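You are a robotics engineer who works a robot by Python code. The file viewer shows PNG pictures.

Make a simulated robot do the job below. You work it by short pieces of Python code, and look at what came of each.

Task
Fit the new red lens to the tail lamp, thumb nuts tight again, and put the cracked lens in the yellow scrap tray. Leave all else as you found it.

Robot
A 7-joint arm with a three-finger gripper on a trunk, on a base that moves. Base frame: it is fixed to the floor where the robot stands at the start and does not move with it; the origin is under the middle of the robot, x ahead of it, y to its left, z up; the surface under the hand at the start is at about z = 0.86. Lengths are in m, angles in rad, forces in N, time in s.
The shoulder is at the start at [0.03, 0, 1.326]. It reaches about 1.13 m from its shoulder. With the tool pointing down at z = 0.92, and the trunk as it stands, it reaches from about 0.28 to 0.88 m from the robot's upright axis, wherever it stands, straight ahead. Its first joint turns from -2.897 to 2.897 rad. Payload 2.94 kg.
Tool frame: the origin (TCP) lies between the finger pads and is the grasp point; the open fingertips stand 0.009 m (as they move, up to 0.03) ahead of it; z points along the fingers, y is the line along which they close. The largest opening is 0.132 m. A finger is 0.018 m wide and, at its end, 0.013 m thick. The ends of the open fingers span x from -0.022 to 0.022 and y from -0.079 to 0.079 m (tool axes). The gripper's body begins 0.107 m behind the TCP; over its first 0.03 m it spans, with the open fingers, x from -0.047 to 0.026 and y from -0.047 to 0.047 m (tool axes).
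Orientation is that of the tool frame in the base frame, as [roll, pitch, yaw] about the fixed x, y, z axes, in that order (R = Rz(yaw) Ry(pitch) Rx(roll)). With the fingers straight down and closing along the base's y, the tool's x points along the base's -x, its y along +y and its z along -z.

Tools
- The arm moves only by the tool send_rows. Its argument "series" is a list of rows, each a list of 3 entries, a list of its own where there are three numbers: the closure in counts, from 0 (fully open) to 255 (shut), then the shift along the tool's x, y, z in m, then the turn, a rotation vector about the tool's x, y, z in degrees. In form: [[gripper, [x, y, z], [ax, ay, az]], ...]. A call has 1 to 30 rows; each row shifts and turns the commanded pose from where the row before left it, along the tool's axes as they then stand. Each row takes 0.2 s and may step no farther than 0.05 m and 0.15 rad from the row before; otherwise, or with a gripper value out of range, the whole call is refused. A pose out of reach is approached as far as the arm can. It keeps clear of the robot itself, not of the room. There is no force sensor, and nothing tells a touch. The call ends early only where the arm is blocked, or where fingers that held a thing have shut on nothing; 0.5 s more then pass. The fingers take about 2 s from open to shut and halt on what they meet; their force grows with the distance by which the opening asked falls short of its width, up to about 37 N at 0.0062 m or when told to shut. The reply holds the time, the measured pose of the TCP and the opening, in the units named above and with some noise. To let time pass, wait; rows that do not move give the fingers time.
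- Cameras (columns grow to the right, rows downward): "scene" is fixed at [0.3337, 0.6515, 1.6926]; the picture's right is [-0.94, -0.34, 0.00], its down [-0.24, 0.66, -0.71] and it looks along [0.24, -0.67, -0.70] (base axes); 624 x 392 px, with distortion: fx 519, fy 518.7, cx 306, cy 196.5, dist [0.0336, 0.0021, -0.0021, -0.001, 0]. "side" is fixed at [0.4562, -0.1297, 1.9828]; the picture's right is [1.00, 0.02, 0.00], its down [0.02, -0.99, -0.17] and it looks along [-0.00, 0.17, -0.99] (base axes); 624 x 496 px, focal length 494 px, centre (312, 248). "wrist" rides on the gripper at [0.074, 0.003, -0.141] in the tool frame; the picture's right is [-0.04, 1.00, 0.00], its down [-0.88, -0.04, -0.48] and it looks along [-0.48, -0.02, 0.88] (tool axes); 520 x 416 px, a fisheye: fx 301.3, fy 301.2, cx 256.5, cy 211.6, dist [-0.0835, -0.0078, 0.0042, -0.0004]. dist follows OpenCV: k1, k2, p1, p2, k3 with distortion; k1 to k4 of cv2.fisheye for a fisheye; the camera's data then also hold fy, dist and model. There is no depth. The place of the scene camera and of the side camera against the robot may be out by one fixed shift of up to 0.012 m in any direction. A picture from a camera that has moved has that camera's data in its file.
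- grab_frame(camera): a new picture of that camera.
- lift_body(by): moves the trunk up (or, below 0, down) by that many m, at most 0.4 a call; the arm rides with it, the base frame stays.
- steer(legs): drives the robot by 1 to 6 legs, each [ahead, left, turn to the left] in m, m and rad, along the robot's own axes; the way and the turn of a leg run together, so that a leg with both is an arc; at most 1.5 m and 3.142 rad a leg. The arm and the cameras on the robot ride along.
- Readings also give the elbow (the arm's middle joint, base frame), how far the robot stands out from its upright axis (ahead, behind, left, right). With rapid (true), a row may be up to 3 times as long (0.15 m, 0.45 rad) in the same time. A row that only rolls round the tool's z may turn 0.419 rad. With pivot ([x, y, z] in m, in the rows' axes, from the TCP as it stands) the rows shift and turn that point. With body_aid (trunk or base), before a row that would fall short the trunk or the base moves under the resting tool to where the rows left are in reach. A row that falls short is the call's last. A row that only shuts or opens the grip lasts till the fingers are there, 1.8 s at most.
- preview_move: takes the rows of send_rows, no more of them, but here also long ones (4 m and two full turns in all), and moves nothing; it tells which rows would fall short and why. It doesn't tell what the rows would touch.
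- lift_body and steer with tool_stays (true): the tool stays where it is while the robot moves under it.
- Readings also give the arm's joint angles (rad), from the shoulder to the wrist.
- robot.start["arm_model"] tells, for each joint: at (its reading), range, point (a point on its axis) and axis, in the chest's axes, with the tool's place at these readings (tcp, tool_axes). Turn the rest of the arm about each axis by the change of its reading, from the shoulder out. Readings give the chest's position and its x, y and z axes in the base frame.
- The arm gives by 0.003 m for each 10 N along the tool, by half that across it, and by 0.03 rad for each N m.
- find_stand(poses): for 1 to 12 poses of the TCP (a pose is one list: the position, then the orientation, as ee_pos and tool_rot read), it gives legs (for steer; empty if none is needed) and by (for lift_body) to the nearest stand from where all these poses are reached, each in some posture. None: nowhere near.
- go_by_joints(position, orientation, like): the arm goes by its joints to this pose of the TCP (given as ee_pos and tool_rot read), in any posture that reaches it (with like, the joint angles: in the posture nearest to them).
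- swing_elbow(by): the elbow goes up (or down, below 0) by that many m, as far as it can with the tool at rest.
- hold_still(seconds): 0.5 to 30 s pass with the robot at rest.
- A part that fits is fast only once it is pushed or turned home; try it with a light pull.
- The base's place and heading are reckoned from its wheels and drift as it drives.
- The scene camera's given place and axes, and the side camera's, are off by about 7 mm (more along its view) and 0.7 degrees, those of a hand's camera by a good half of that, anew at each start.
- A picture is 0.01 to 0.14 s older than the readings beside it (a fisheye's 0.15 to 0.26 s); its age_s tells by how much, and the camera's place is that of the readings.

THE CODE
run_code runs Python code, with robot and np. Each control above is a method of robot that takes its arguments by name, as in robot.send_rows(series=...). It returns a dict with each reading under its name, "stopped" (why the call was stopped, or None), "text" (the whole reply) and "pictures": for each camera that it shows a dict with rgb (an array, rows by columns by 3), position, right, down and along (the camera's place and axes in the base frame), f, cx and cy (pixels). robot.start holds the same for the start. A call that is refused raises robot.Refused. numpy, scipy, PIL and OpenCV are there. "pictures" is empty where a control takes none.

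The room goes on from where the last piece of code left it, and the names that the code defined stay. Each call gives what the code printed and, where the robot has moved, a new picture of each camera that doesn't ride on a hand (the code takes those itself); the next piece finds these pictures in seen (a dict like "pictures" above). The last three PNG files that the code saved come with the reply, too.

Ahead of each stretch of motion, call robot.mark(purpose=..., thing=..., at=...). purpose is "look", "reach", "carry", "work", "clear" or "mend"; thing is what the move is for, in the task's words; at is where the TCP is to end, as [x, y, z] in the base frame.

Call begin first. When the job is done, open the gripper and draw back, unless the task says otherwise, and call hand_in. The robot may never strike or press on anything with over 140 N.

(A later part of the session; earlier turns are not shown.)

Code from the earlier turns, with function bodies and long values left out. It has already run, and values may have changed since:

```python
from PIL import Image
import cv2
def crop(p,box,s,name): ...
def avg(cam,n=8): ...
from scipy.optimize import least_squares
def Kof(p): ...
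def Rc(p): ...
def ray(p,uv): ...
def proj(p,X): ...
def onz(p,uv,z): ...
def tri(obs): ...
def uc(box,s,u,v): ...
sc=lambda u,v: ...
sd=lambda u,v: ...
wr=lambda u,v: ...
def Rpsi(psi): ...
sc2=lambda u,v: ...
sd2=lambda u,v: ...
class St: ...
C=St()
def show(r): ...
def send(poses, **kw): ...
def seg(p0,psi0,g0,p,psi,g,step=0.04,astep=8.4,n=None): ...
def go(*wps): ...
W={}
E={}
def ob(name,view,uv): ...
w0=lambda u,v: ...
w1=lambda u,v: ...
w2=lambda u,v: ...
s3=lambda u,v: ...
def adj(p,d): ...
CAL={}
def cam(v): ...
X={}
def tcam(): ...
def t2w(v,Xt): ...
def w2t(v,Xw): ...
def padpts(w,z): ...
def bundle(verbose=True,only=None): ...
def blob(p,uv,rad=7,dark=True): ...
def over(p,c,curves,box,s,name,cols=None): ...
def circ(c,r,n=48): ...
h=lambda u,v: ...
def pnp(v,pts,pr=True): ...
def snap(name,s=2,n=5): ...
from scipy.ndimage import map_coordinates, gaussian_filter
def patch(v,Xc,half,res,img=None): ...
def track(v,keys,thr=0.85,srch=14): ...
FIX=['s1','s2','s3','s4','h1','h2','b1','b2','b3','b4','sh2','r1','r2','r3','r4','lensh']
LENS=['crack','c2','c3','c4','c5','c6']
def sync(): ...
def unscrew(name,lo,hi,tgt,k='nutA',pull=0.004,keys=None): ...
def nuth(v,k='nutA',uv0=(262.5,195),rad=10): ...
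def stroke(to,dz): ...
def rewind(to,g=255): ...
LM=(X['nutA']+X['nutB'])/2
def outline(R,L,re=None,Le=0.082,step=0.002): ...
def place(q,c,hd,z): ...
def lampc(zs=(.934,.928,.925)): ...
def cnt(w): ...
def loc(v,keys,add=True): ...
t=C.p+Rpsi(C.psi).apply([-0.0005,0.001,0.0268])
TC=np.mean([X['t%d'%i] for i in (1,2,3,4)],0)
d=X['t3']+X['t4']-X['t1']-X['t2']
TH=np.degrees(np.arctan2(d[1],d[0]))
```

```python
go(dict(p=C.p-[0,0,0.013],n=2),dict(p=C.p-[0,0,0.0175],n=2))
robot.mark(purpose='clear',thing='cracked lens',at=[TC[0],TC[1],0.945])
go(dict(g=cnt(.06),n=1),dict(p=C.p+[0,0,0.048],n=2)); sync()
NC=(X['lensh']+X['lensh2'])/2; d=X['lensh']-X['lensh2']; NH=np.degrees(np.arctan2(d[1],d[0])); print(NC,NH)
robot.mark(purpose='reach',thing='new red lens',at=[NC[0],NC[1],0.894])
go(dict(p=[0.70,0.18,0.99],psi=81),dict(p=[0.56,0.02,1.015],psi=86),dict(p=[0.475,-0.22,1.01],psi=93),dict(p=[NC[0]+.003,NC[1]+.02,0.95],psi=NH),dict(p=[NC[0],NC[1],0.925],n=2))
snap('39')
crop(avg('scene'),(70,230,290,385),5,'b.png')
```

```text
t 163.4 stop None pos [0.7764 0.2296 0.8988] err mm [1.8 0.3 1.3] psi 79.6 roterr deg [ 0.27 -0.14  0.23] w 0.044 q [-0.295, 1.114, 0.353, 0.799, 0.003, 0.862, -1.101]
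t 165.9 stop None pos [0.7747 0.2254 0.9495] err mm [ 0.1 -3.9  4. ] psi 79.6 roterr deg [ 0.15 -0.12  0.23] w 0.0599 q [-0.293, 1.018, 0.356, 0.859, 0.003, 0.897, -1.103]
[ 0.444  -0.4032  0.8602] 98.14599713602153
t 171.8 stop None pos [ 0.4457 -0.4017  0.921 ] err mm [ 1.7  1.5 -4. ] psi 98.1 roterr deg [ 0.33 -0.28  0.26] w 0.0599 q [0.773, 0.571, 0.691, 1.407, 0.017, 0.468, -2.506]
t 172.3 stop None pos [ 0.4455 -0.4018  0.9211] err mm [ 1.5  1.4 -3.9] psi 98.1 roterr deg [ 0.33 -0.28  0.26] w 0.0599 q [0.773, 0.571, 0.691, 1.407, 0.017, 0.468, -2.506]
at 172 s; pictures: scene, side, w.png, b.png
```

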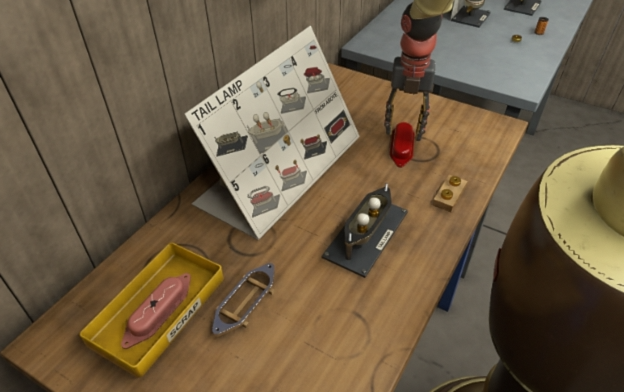

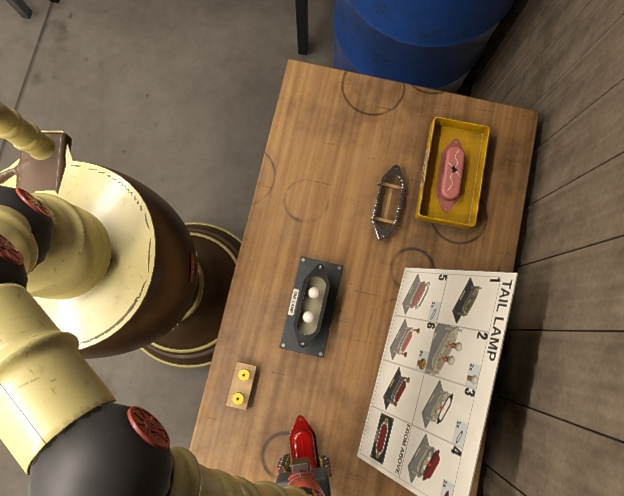

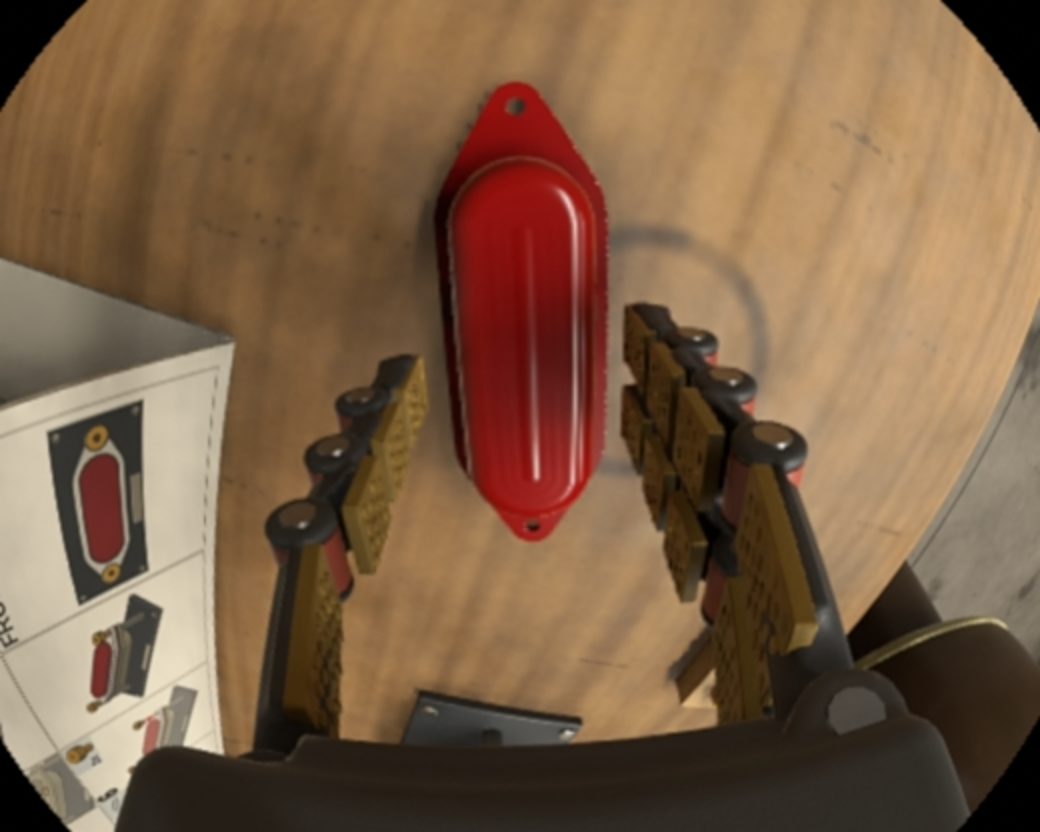

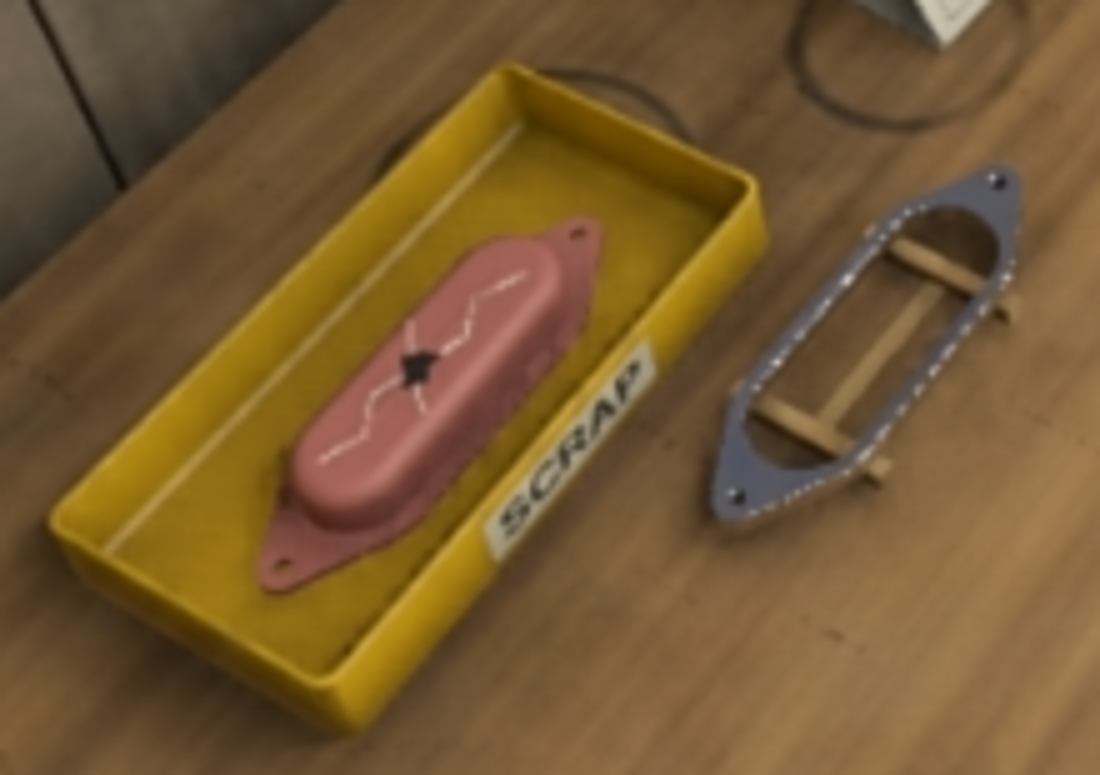

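```python
from scipy.optimize import brentq
def two(u1,u2,L=0.164):
    t=tcam(); z=brentq(lambda z:np.linalg.norm(onz(t,u1,z)-onz(t,u2,z))-L,-0.03,0.15)
    a,b=onz(t,u1,z),onz(t,u2,z); ang=np.degrees(np.arctan2((a-b)[1],(a-b)[0]))
    print('ends',np.round(a*1e3,1),np.round(b*1e3,1),'mid',np.round((a+b)*500,1),'ang',round(ang,2)); return (a+b)/2,ang
two(h(511,111),h(533,574.5))
m,ang=two(h(515,105.5),h(532,525.5))
t=C.p+Rpsi(C.psi).apply(m-[0,0,0.0335])
go(dict(p=t,g=cnt(.053),psi=C.psi-ang,n=4),dict(n=1),dict(g=cnt(.037),n=1))
snap('40')
```

```text
ends [79.9  0.5 33.7] [-84.1   0.1  33.7] mid [-2.1  0.3 33.7] ang 0.12
ends [82.8  1.8 60.9] [-81.2   0.6  60.9] mid [ 0.8  1.2 60.9] ang 0.45
t 174.5 stop None pos [ 0.4456 -0.4029  0.8948] err mm [ 2.7  1.2 -2.8] psi 97.7 roterr deg [-0.02 -0.27 -0.15] w 0.0441 q [0.771, 0.627, 0.7, 1.37, 0.01, 0.436, -2.485]
t 175.0 stop None pos [ 0.4456 -0.4029  0.8948] err mm [ 2.7  1.2 -2.8] psi 97.7 roterr deg [-0.02 -0.27 -0.15] w 0.0441 q [0.771, 0.627, 0.7, 1.37, 0.01, 0.436, -2.487]
at 175 s; pictures: scene, side, w.png
```

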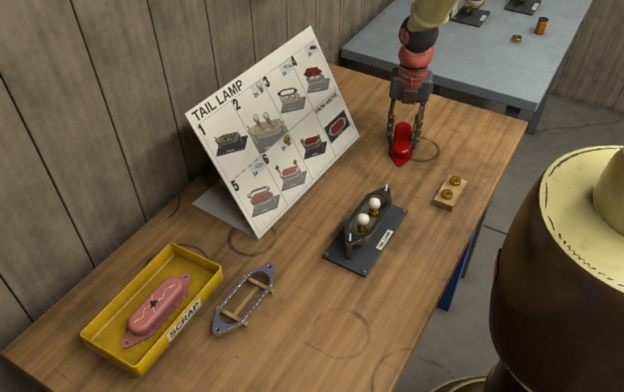

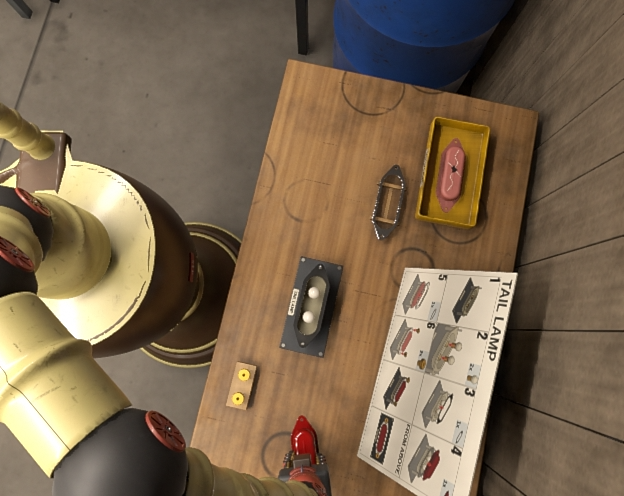

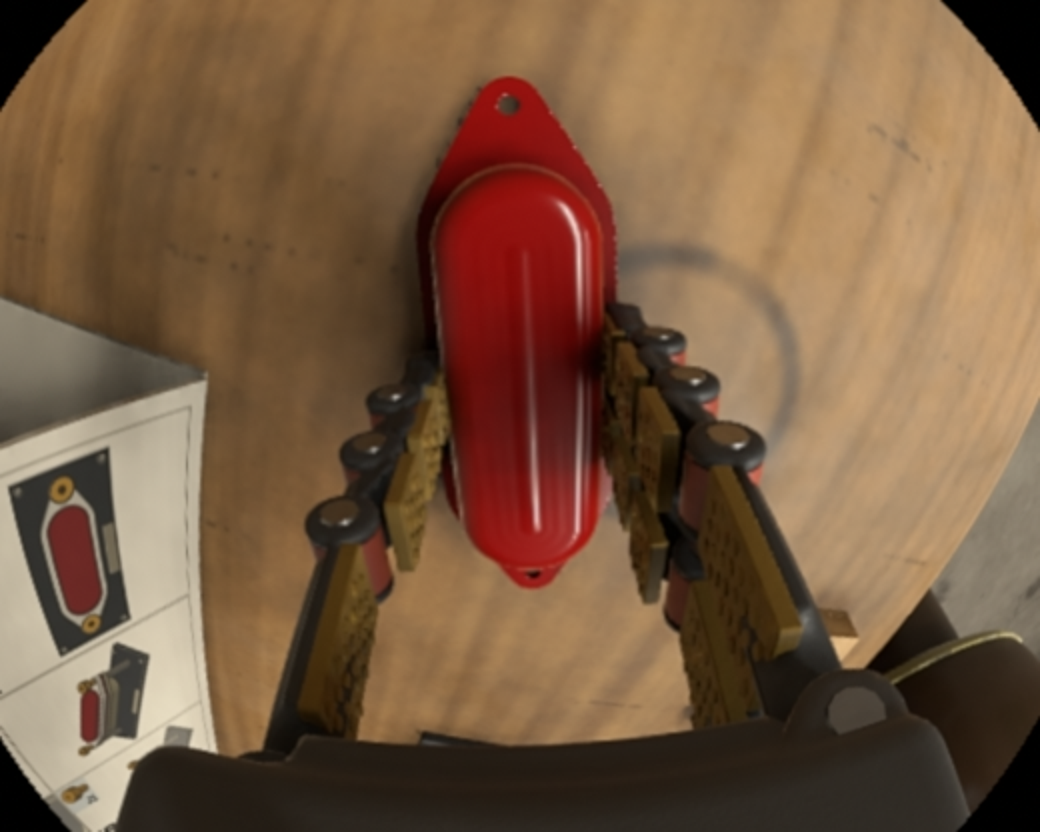

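```python
m,ang=two(h(508.5,103),h(532.5,572.5))
robot.mark(purpose='carry',thing='new red lens',at=[LM[0],LM[1],0.9585])
sync()
go(dict(p=C.p+[0,0,0.012],n=1),dict(p=C.p+[0,0.008,0.055],n=1),dict(p=[0.447,-0.34,1.005],psi=91,n=3),dict(p=[0.453,-0.11,1.008],psi=78),dict(p=[0.4552,-0.0772,0.997],psi=77.6,n=2),dict(p=[0.4552,-0.0772,0.982],n=3))
snap('41'); loc('41',['s1','s2','s3','s4'])
for k in('nutA','nutB'): print(w2t('41',[*X[k][:2],.94]))
crop(W['41'],(225,25,285,80),16,'a.png')
crop(avg('scene'),(325,160,425,270),10,'b.png')
```

```text
ends [82.3 -0.1 32.2] [-81.7  -0.   32.2] mid [ 0.3 -0.  32.2] ang -0.02
t 179.5 stop None pos [ 0.454  -0.0782  0.9807] err mm [-1.2 -1.  -1.3] psi 77.6 roterr deg [ 0.3  -0.22  0.18] w 0.0441 q [0.188, 0.197, 0.806, 1.815, 0.024, 0.318, -1.569]
t 180.0 stop None pos [ 0.4535 -0.0784  0.9809] err mm [-1.7 -1.2 -1.1] psi 77.6 roterr deg [ 0.3  -0.22  0.18] w 0.0441 q [0.188, 0.197, 0.806, 1.815, 0.024, 0.318, -1.569]
41 d [-0.8 -0.8  1.5 -0.   0.2 -1. ] {'s1': 0.4, 's4': 0.4}
 tcp [ 0.4534 -0.0785  0.981 ] ee [ 0.4535 -0.0784  0.9809] cmd [ 0.4552 -0.0772  0.982 ] z axis [ 0.0038  0.0057 -1.    ]
[ 0.0811 -0.0009  0.0405]
[-0.0828 -0.001   0.0416]
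at 180 s; pictures: scene, side, w.png, a.png, b.png
```

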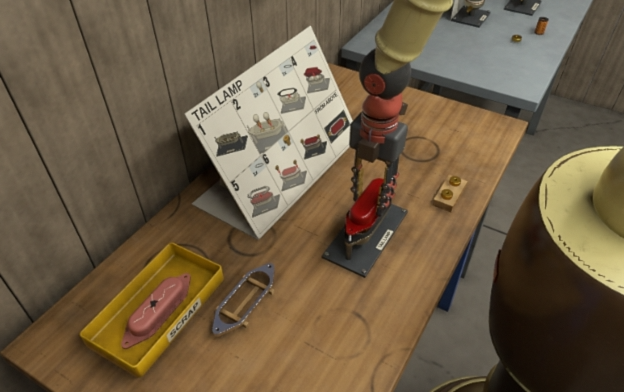

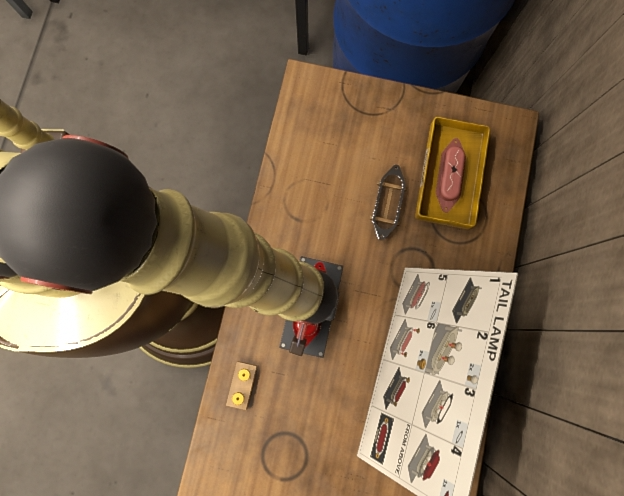

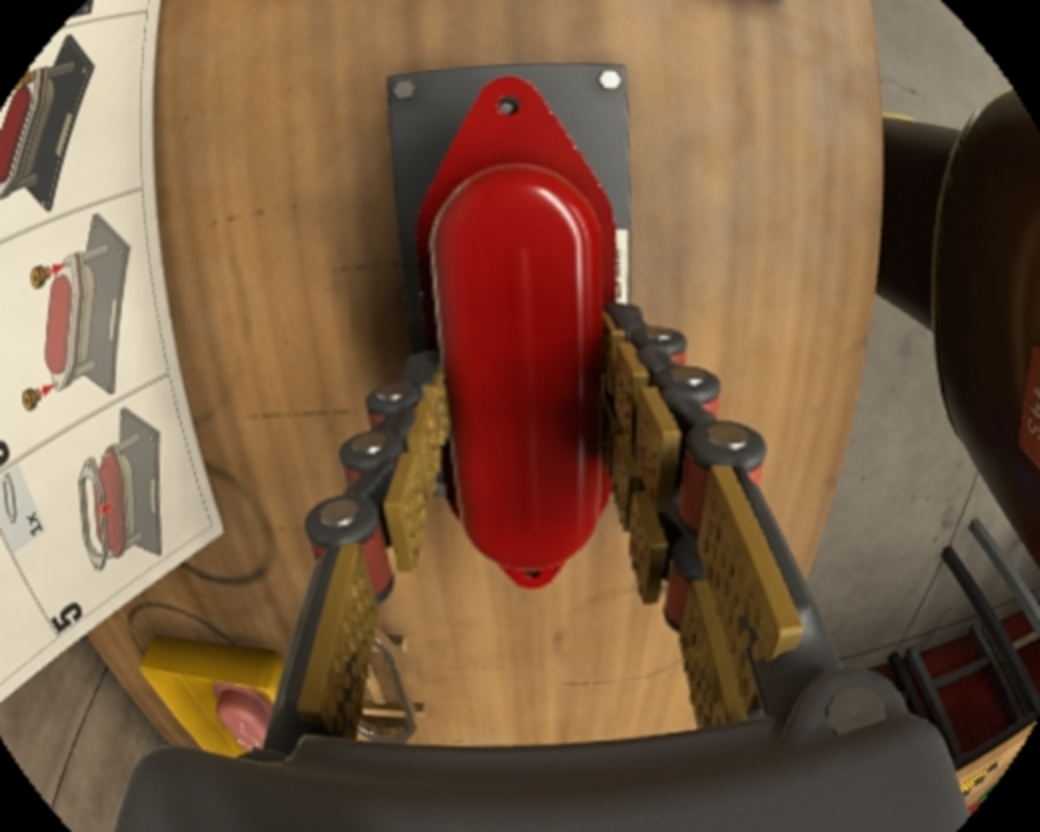

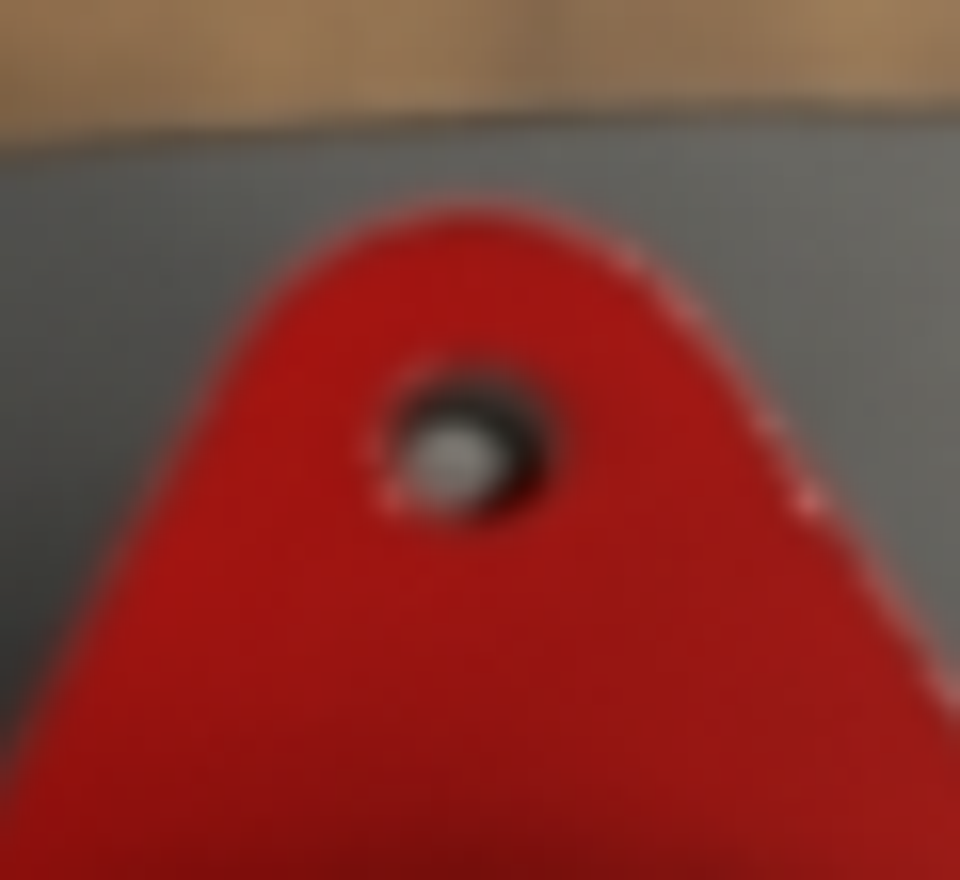

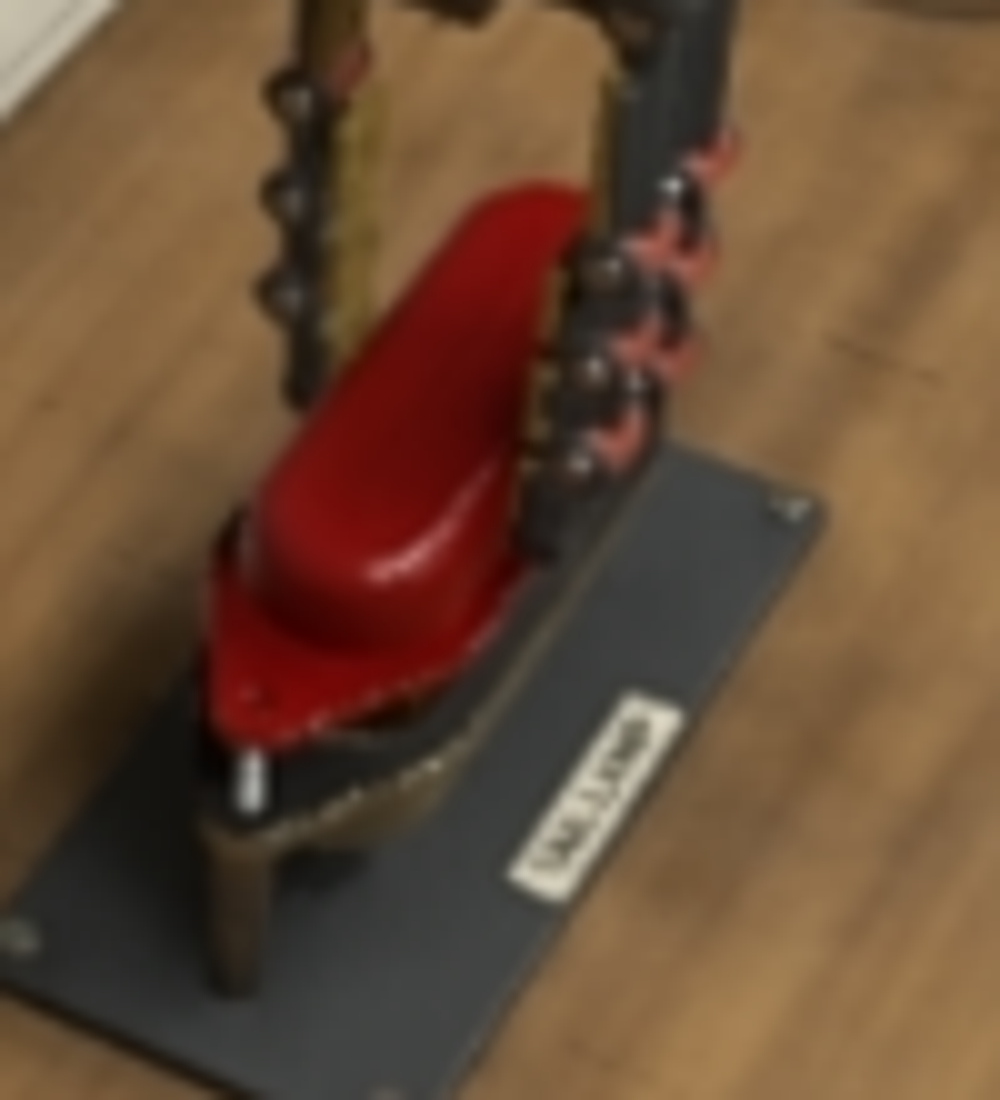

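```python
sht=[tri([(cam('scene'),a),(cam('side'),b)])[0] for a,b in [((184.4,113),(517.3,272.6)),((258.4,239),(404.7,267.6))]]+[X['sh2']]
sn=np.cross(sht[0]-sht[1],sht[2]-sht[1]); sn/=np.linalg.norm(sn)
def hp(img):
    g=np.log(img.astype(np.float32).mean(2)+10); return gaussian_filter(g,0.9)-gaussian_filter(g,4)
def polypts(poly):
    m=np.zeros((416,520),np.uint8); cv2.fillPoly(m,[np.round(np.array(poly)/2).astype(np.int32)],1); y,x=np.nonzero(m); return np.c_[x,y].astype(float)
def mkref(v0,regs):
    c=cam(v0); Ps=[];Is=[]; g=hp(W[v0]['rgb'])
    for poly,pl in regs:
        uv=polypts(poly); d=ray(c,uv)
        n,p0=(sn,sht[1]) if pl=='sheet' else (np.array([0,0,1.]),np.array([0,0,pl]))
        Ps.append(c['position']+d*((p0-c['position'])@n/(d@n))[:,None]); Is.append(g[uv[:,1].astype(int),uv[:,0].astype(int)])
    return np.vstack(Ps),np.concatenate(Is)
def dense(v,ref,pr=True):
    Ps,Is=ref; g=hp(W[v]['rgb']); sig=np.r_[[.002]*3,[.004]*3]
    def f(d):
        CAL[v]=d*1e-3; uv=proj(cam(v),Ps); return np.r_[(map_coordinates(g,[uv[:,1],uv[:,0]],order=1,mode='nearest')-Is)/0.02,d*1e-3/sig]
    def J(d):
        return np.array([(f(d+e*.1)-f(d-e*.1))/.2 for e in np.eye(6)]).T
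    r=least_squares(f,CAL.get(v,np.zeros(6))*1e3,jac=J,loss='cauchy',f_scale=1.5,max_nfev=40); res=f(r.x)
    if pr: print(v,'dense',np.round(r.x,1),'med',np.median(abs(res)).round(3),'tcp',t2w(v,[0,0,0]),'ee',W[v]['ee'])
REF=mkref('35',[([(190,20),(350,20),(350,340),(250,440),(190,400)],.858),([(660,30),(860,30),(860,400),(810,400),(740,310),(660,280)],.858),
 ([(60,60),(170,20),(180,300),(235,525),(60,655),(10,580),(10,150)],'sheet'),([(385,55),(455,50),(435,150),(390,150)],.864),([(580,50),(645,50),(645,150),(600,150)],.864),([(120,590),(240,550),(240,630),(120,630)],.858),([(545,625),(660,625),(660,720),(545,720)],.858)])
SA=onz(cam('35'),blob(W['35'],h(514,110),3.5,False),.94); SB=onz(cam('35'),h(534.7,546),.94); print(SA,SB,np.linalg.norm(SA-SB))
for v in ['36','37','41']:
    dense(v,REF); print(np.round(w2t(v,SA)*1e3,2),np.round(w2t(v,SB)*1e3,2))
print(onz(tcam(),uc((225,25),16,468,446),.0325),onz(tcam(),uc((225,25),16,450,465),.041))
ims=[np.array(Image.fromarray(W[v]['rgb']).crop((245,255,290,305)).resize((450,500),Image.BICUBIC)) for v in ['35','37','41']]
Image.fromarray(np.hstack(ims)).save('a.png')
```

```text
[ 0.4372 -0.1574  0.94  ] [ 0.4709 -0.0001  0.94  ] 0.16086934222979368
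36 dense [-0.1 -0.2  1.3  4.7  1.  -4.1] med 0.161 tcp [ 0.4544 -0.0801  0.9581] ee [ 0.4552 -0.0796  0.9569]
[79.29  0.31 17.85] [-81.57   1.12  18.4 ]
37 dense [-0.1  0.7  0.9  5.2  0.3 -2.3] med 0.143 tcp [ 0.4549 -0.0792  0.9662] ee [ 0.4552 -0.0785  0.9674]
[80.22  0.83 26.14] [-80.65   1.15  26.2 ]
41 dense [-0.5  0.4  1.9  4.5  0.8 -3. ] med 0.115 tcp [ 0.4532 -0.0779  0.981 ] ee [ 0.4535 -0.0784  0.9809]
[81.21 -0.81 40.87] [-79.66  -0.96  41.16]
[ 0.0816 -0.0002  0.0325] [ 0.0813 -0.001   0.041 ]
at 180 s; pictures: a.png
```

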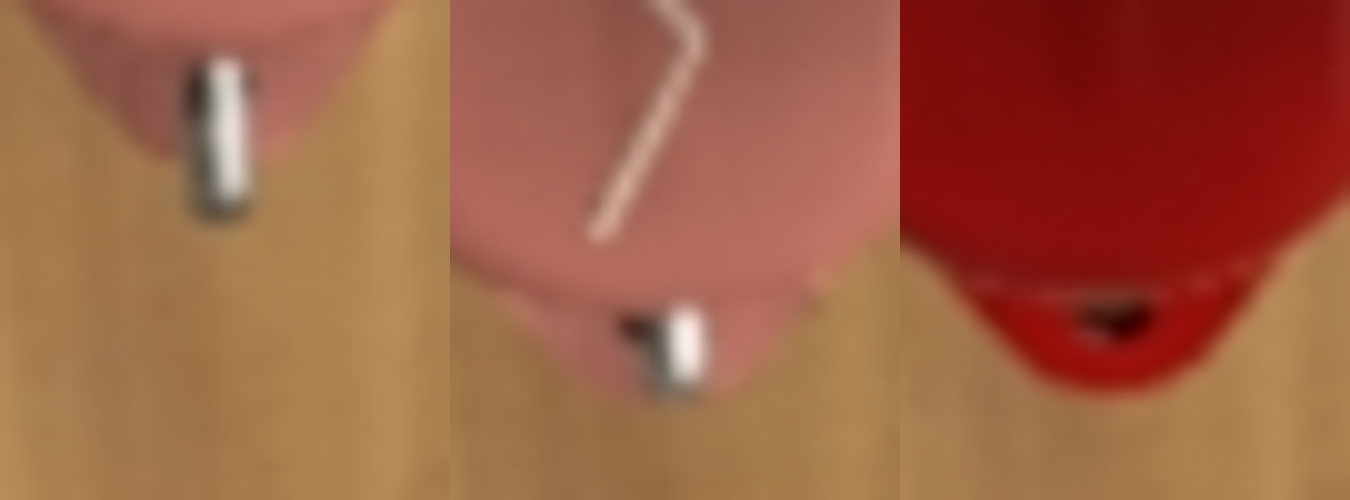

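```python
SB=onz(cam('35'),uc((245,255),10,221,196),.938); SA=onz(cam('35'),blob(W['35'],h(514,110),3.5,False),.938); print(SA,SB,np.linalg.norm(SA-SB))
def studs(v):
    dense(v,REF); print('studs',np.round(w2t(v,SA)*1e3,2),np.round(w2t(v,SB)*1e3,2))
def rel(d,dpsi=0,n=1,**k): return dict(p=C.p+Rpsi(C.psi).apply(np.array(d)*1e-3),psi=C.psi+dpsi,n=n,**k)
studs('41')
go(rel([-0.4,-0.9,4.5],-0.1,3))
snap('42'); loc('42',['s1','s4'],False); studs('42')
crop(W['42'],(225,25,285,80),12,'a.png')
```

```text
[ 0.4372 -0.1575  0.938 ] [0.4719 0.0029 0.938 ] 0.16410400055884983
41 dense [-0.5  0.4  1.9  4.5  0.8 -3. ] med 0.115 tcp [ 0.4532 -0.0779  0.981 ] ee [ 0.4535 -0.0784  0.9809]
studs [81.29 -0.8  42.87] [-82.81  -1.35  43.17]
t 181.1 stop None pos [ 0.4536 -0.0768  0.978 ] err mm [-2.6  0.2  0.5] psi 77.5 roterr deg [ 0.3  -0.22  0.28] w 0.0441 q [0.187, 0.204, 0.81, 1.81, 0.024, 0.311, -1.567]
t 181.6 stop None pos [ 0.4536 -0.0769  0.9781] err mm [-2.6  0.1  0.6] psi 77.5 roterr deg [ 0.3  -0.22  0.28] w 0.0441 q [0.187, 0.204, 0.81, 1.81, 0.024, 0.311, -1.567]
42 d [-1.8 -2.1  0.4  0.5 -0.  -1.2] {'s1': 0.4, 's4': 0.3}
 tcp [ 0.4537 -0.0776  0.9757] ee [ 0.4536 -0.0769  0.9781] cmd [ 0.4562 -0.077   0.9775] z axis [ 0.0034  0.0042 -1.    ]
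42 dense [-1.6 -0.8 -0.1  3.8  0.8 -3.4] med 0.127 tcp [ 0.4536 -0.077   0.9765] ee [ 0.4536 -0.0769  0.9781]
studs [82.2  -0.65 38.41] [-81.91  -1.19  38.67]
at 182 s; pictures: scene, side, w.png, a.png
```

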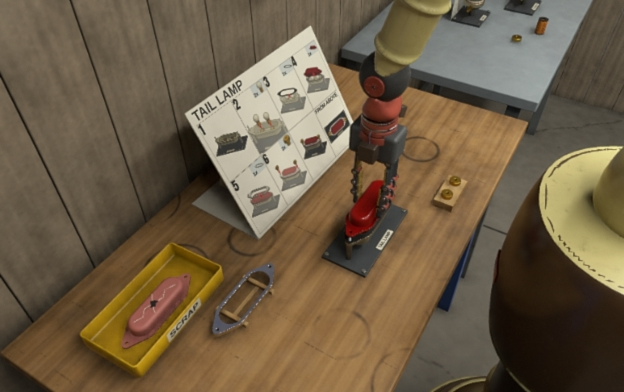

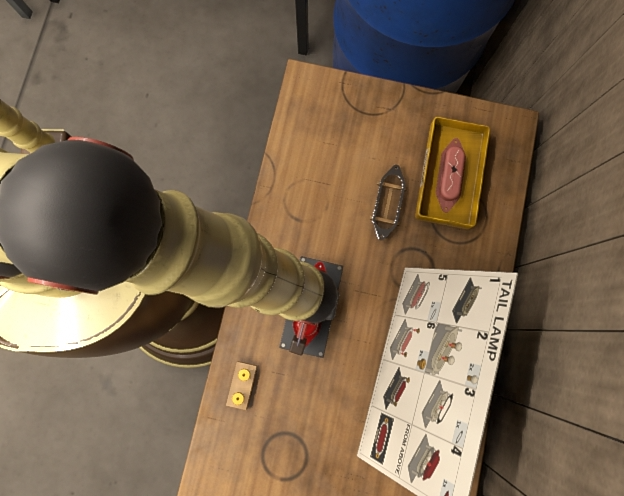

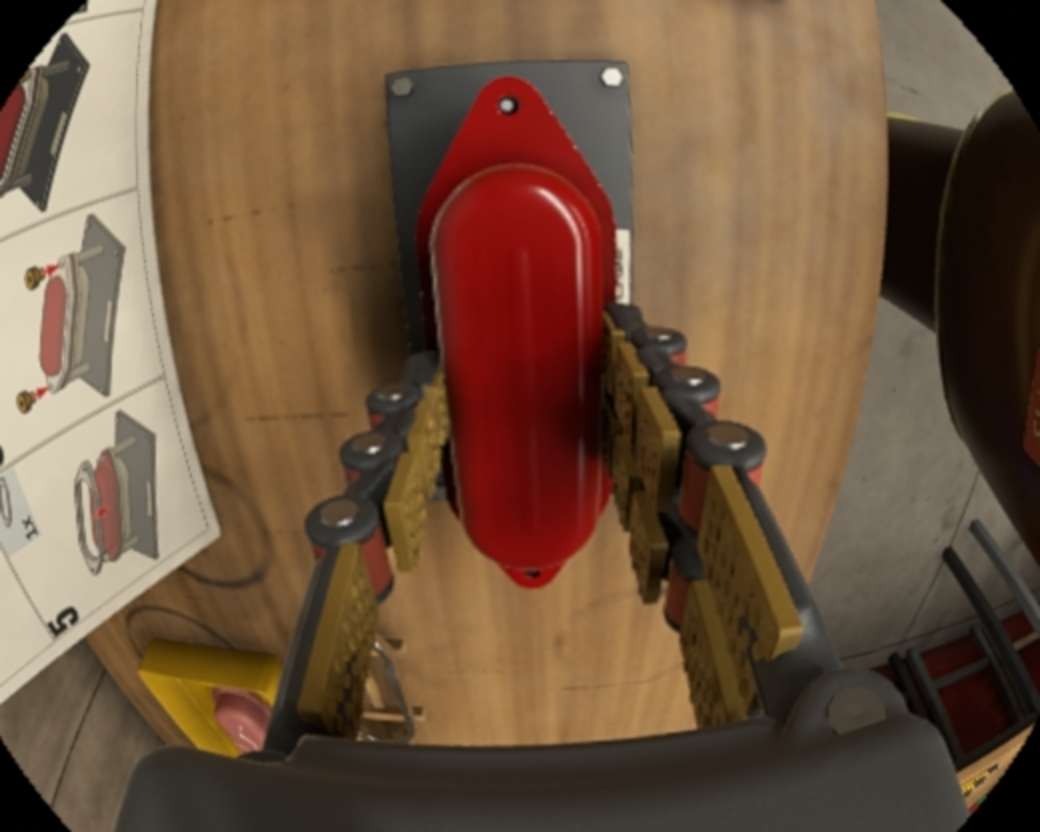

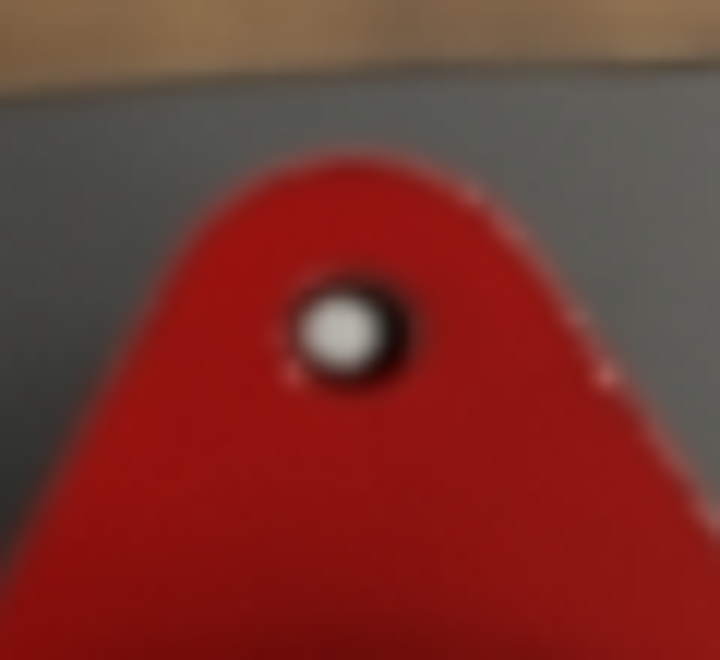

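```python
go(rel([0.2,-0.8,1.5],-0.15,1),rel([0.2,-0.8,9],-0.15,4))
snap('43'); loc('43',['s1','s4'],False); studs('43')
crop(avg('scene'),(325,160,425,270),10,'b.png')
```

```text
t 182.9 stop None pos [ 0.455  -0.077   0.9676] err mm [-1.9  0.4 -0.9] psi 77.3 roterr deg [ 0.38 -0.12  0.03] w 0.0441 q [0.185, 0.227, 0.817, 1.794, 0.024, 0.298, -1.56]
t 183.4 stop None pos [ 0.4549 -0.077   0.9677] err mm [-2.   0.4 -0.8] psi 77.3 roterr deg [ 0.35 -0.29  0.03] w 0.0441 q [0.185, 0.225, 0.817, 1.796, 0.023, 0.297, -1.557]
43 d [ 0.8 -1.9  0.2  0.5  0.5 -0.2] {'s1': 0.2, 's4': 0.2}
 tcp [ 0.4549 -0.0777  0.9662] ee [ 0.4549 -0.077   0.9677] cmd [ 0.4569 -0.0774  0.9685] z axis [ 0.0023  0.0043 -1.    ]
43 dense [ 0.9 -0.3 -0.3  4.4  0.5 -0.9] med 0.142 tcp [ 0.455  -0.0771  0.9672] ee [ 0.4549 -0.077   0.9677]
studs [82.41 -0.01 29.15] [-81.69   0.79  29.27]
at 183 s; pictures: scene, side, w.png, b.png
```

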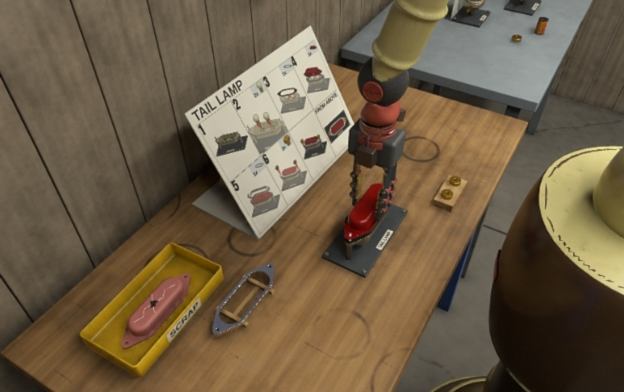

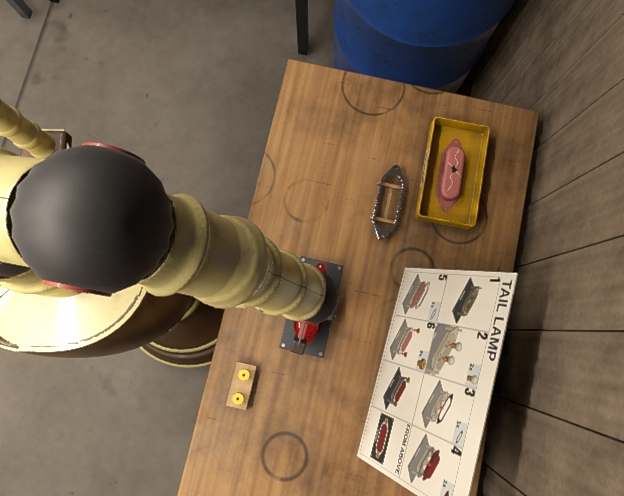

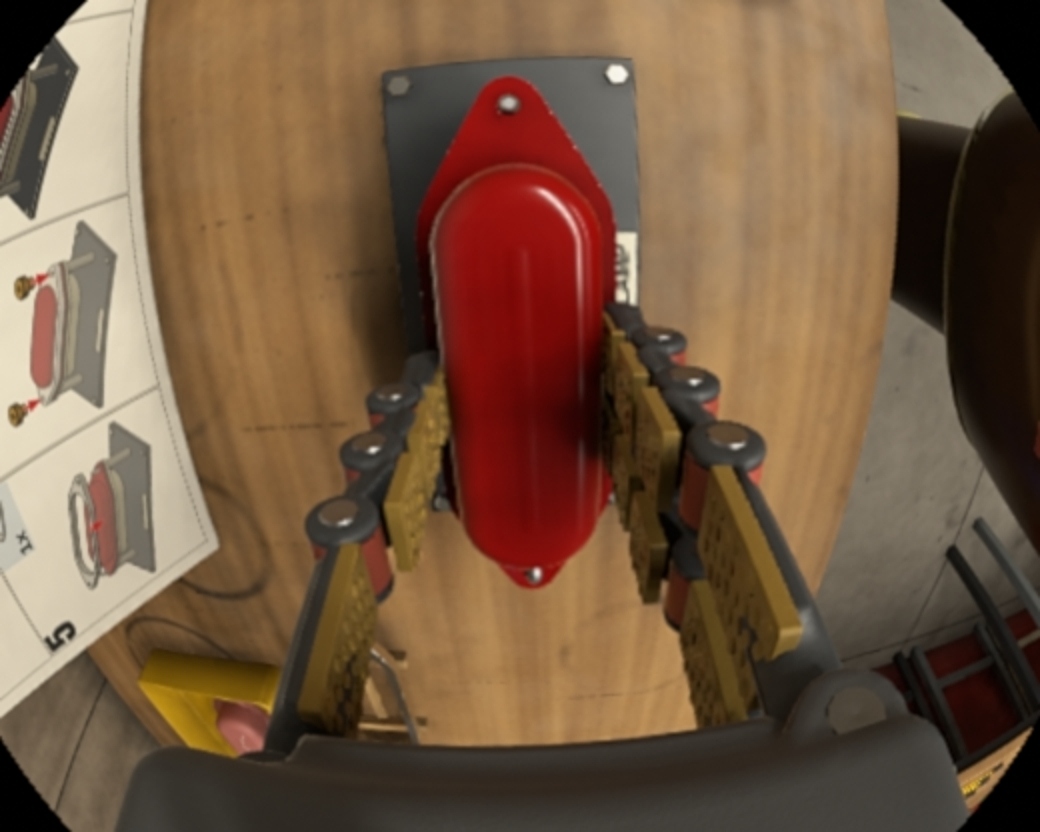

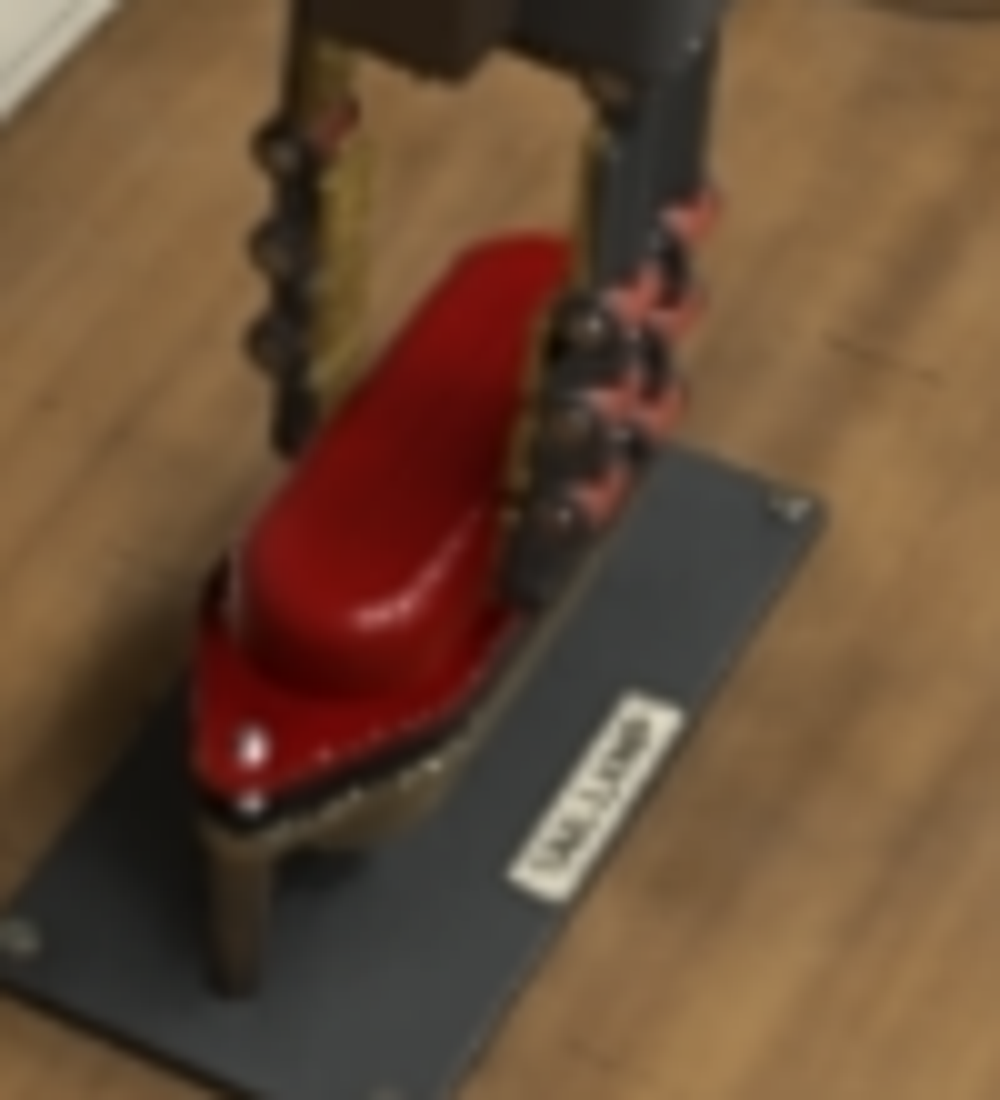

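```python
go(rel([0.2,0.2,11],0.1,4))
snap('44'); loc('44',['s1','s4'],False); studs('44')
crop(W['44'],(0,0,520,416),2,'a.png')
if t2w('44',[0,0,0])[2]<0.9595:
    robot.mark(purpose='clear',thing='new red lens',at=[LM[0],LM[1],0.992])
    go(rel([0,0,-1.5]),dict(g=cnt(.058),n=1),dict(p=C.p+[0,0,0.034],n=2)); sync()
    robot.mark(purpose='reach',thing='chrome bezel of the tail lamp',at=[0.6287,0.161,0.898])
    go(dict(p=[0.48,-0.035,1.005],n=2,g=cnt(.068)),dict(p=[0.55,0.09,0.99],g=cnt(.072)),dict(p=[0.618,0.152,0.945],psi=77.5),dict(p=[0.6282,0.1605,0.917],n=2))
    snap('45')
crop(avg('scene'),(325,160,425,270),10,'b.png')
```

```text
t 184.5 stop None pos [ 0.455  -0.0766  0.9577] err mm [-1.7  0.9  0.2] psi 77.4 roterr deg [-0.01 -0.03 -0.07] w 0.0441 q [0.183, 0.248, 0.826, 1.782, 0.005, 0.283, -1.539]
t 185.0 stop None pos [ 0.4549 -0.0766  0.9577] err mm [-1.8  0.9  0.2] psi 77.4 roterr deg [ 0.1  -0.06 -0.07] w 0.0441 q [0.183, 0.248, 0.826, 1.782, 0.01, 0.283, -1.545]
44 d [-0.6 -1.4  1.1  0.2  0.1 -0.7] {'s1': 0.3, 's4': 0.3}
 tcp [ 0.455  -0.0781  0.9569] ee [ 0.4549 -0.0766  0.9577] cmd [ 0.4567 -0.0775  0.9575] z axis [ 0.0005  0.0021 -1.    ]
44 dense [-0.4  0.5  0.7  5.8 -0.4 -1.7] med 0.162 tcp [ 0.455  -0.0773  0.9578] ee [ 0.4549 -0.0766  0.9577]
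studs [82.1   0.14 20.04] [-82.     0.83  19.48]
t 186.8 stop None pos [ 0.4532 -0.0755  0.9916] err mm [-3.5  2.   0.1] psi 77.4 roterr deg [ 0.1  -0.06 -0.07] w 0.0577 q [0.18, 0.18, 0.796, 1.824, 0.009, 0.339, -1.538]
t 189.7 stop None pos [0.6304 0.1601 0.916 ] err mm [ 2.2 -0.4 -1. ] psi 77.5 roterr deg [ 0.09 -0.41 -0.  ] w 0.0726 q [-0.258, 0.658, 0.641, 1.302, 0.003, 0.527, -1.098]
t 190.2 stop None pos [0.6309 0.1601 0.9159] err mm [ 2.7 -0.4 -1.1] psi 77.5 roterr deg [ 0.09 -0.41 -0.  ] w 0.0726 q [-0.258, 0.66, 0.641, 1.3, 0.003, 0.527, -1.098]
at 190 s; pictures: scene, side, a.png, w.png, b.png
```

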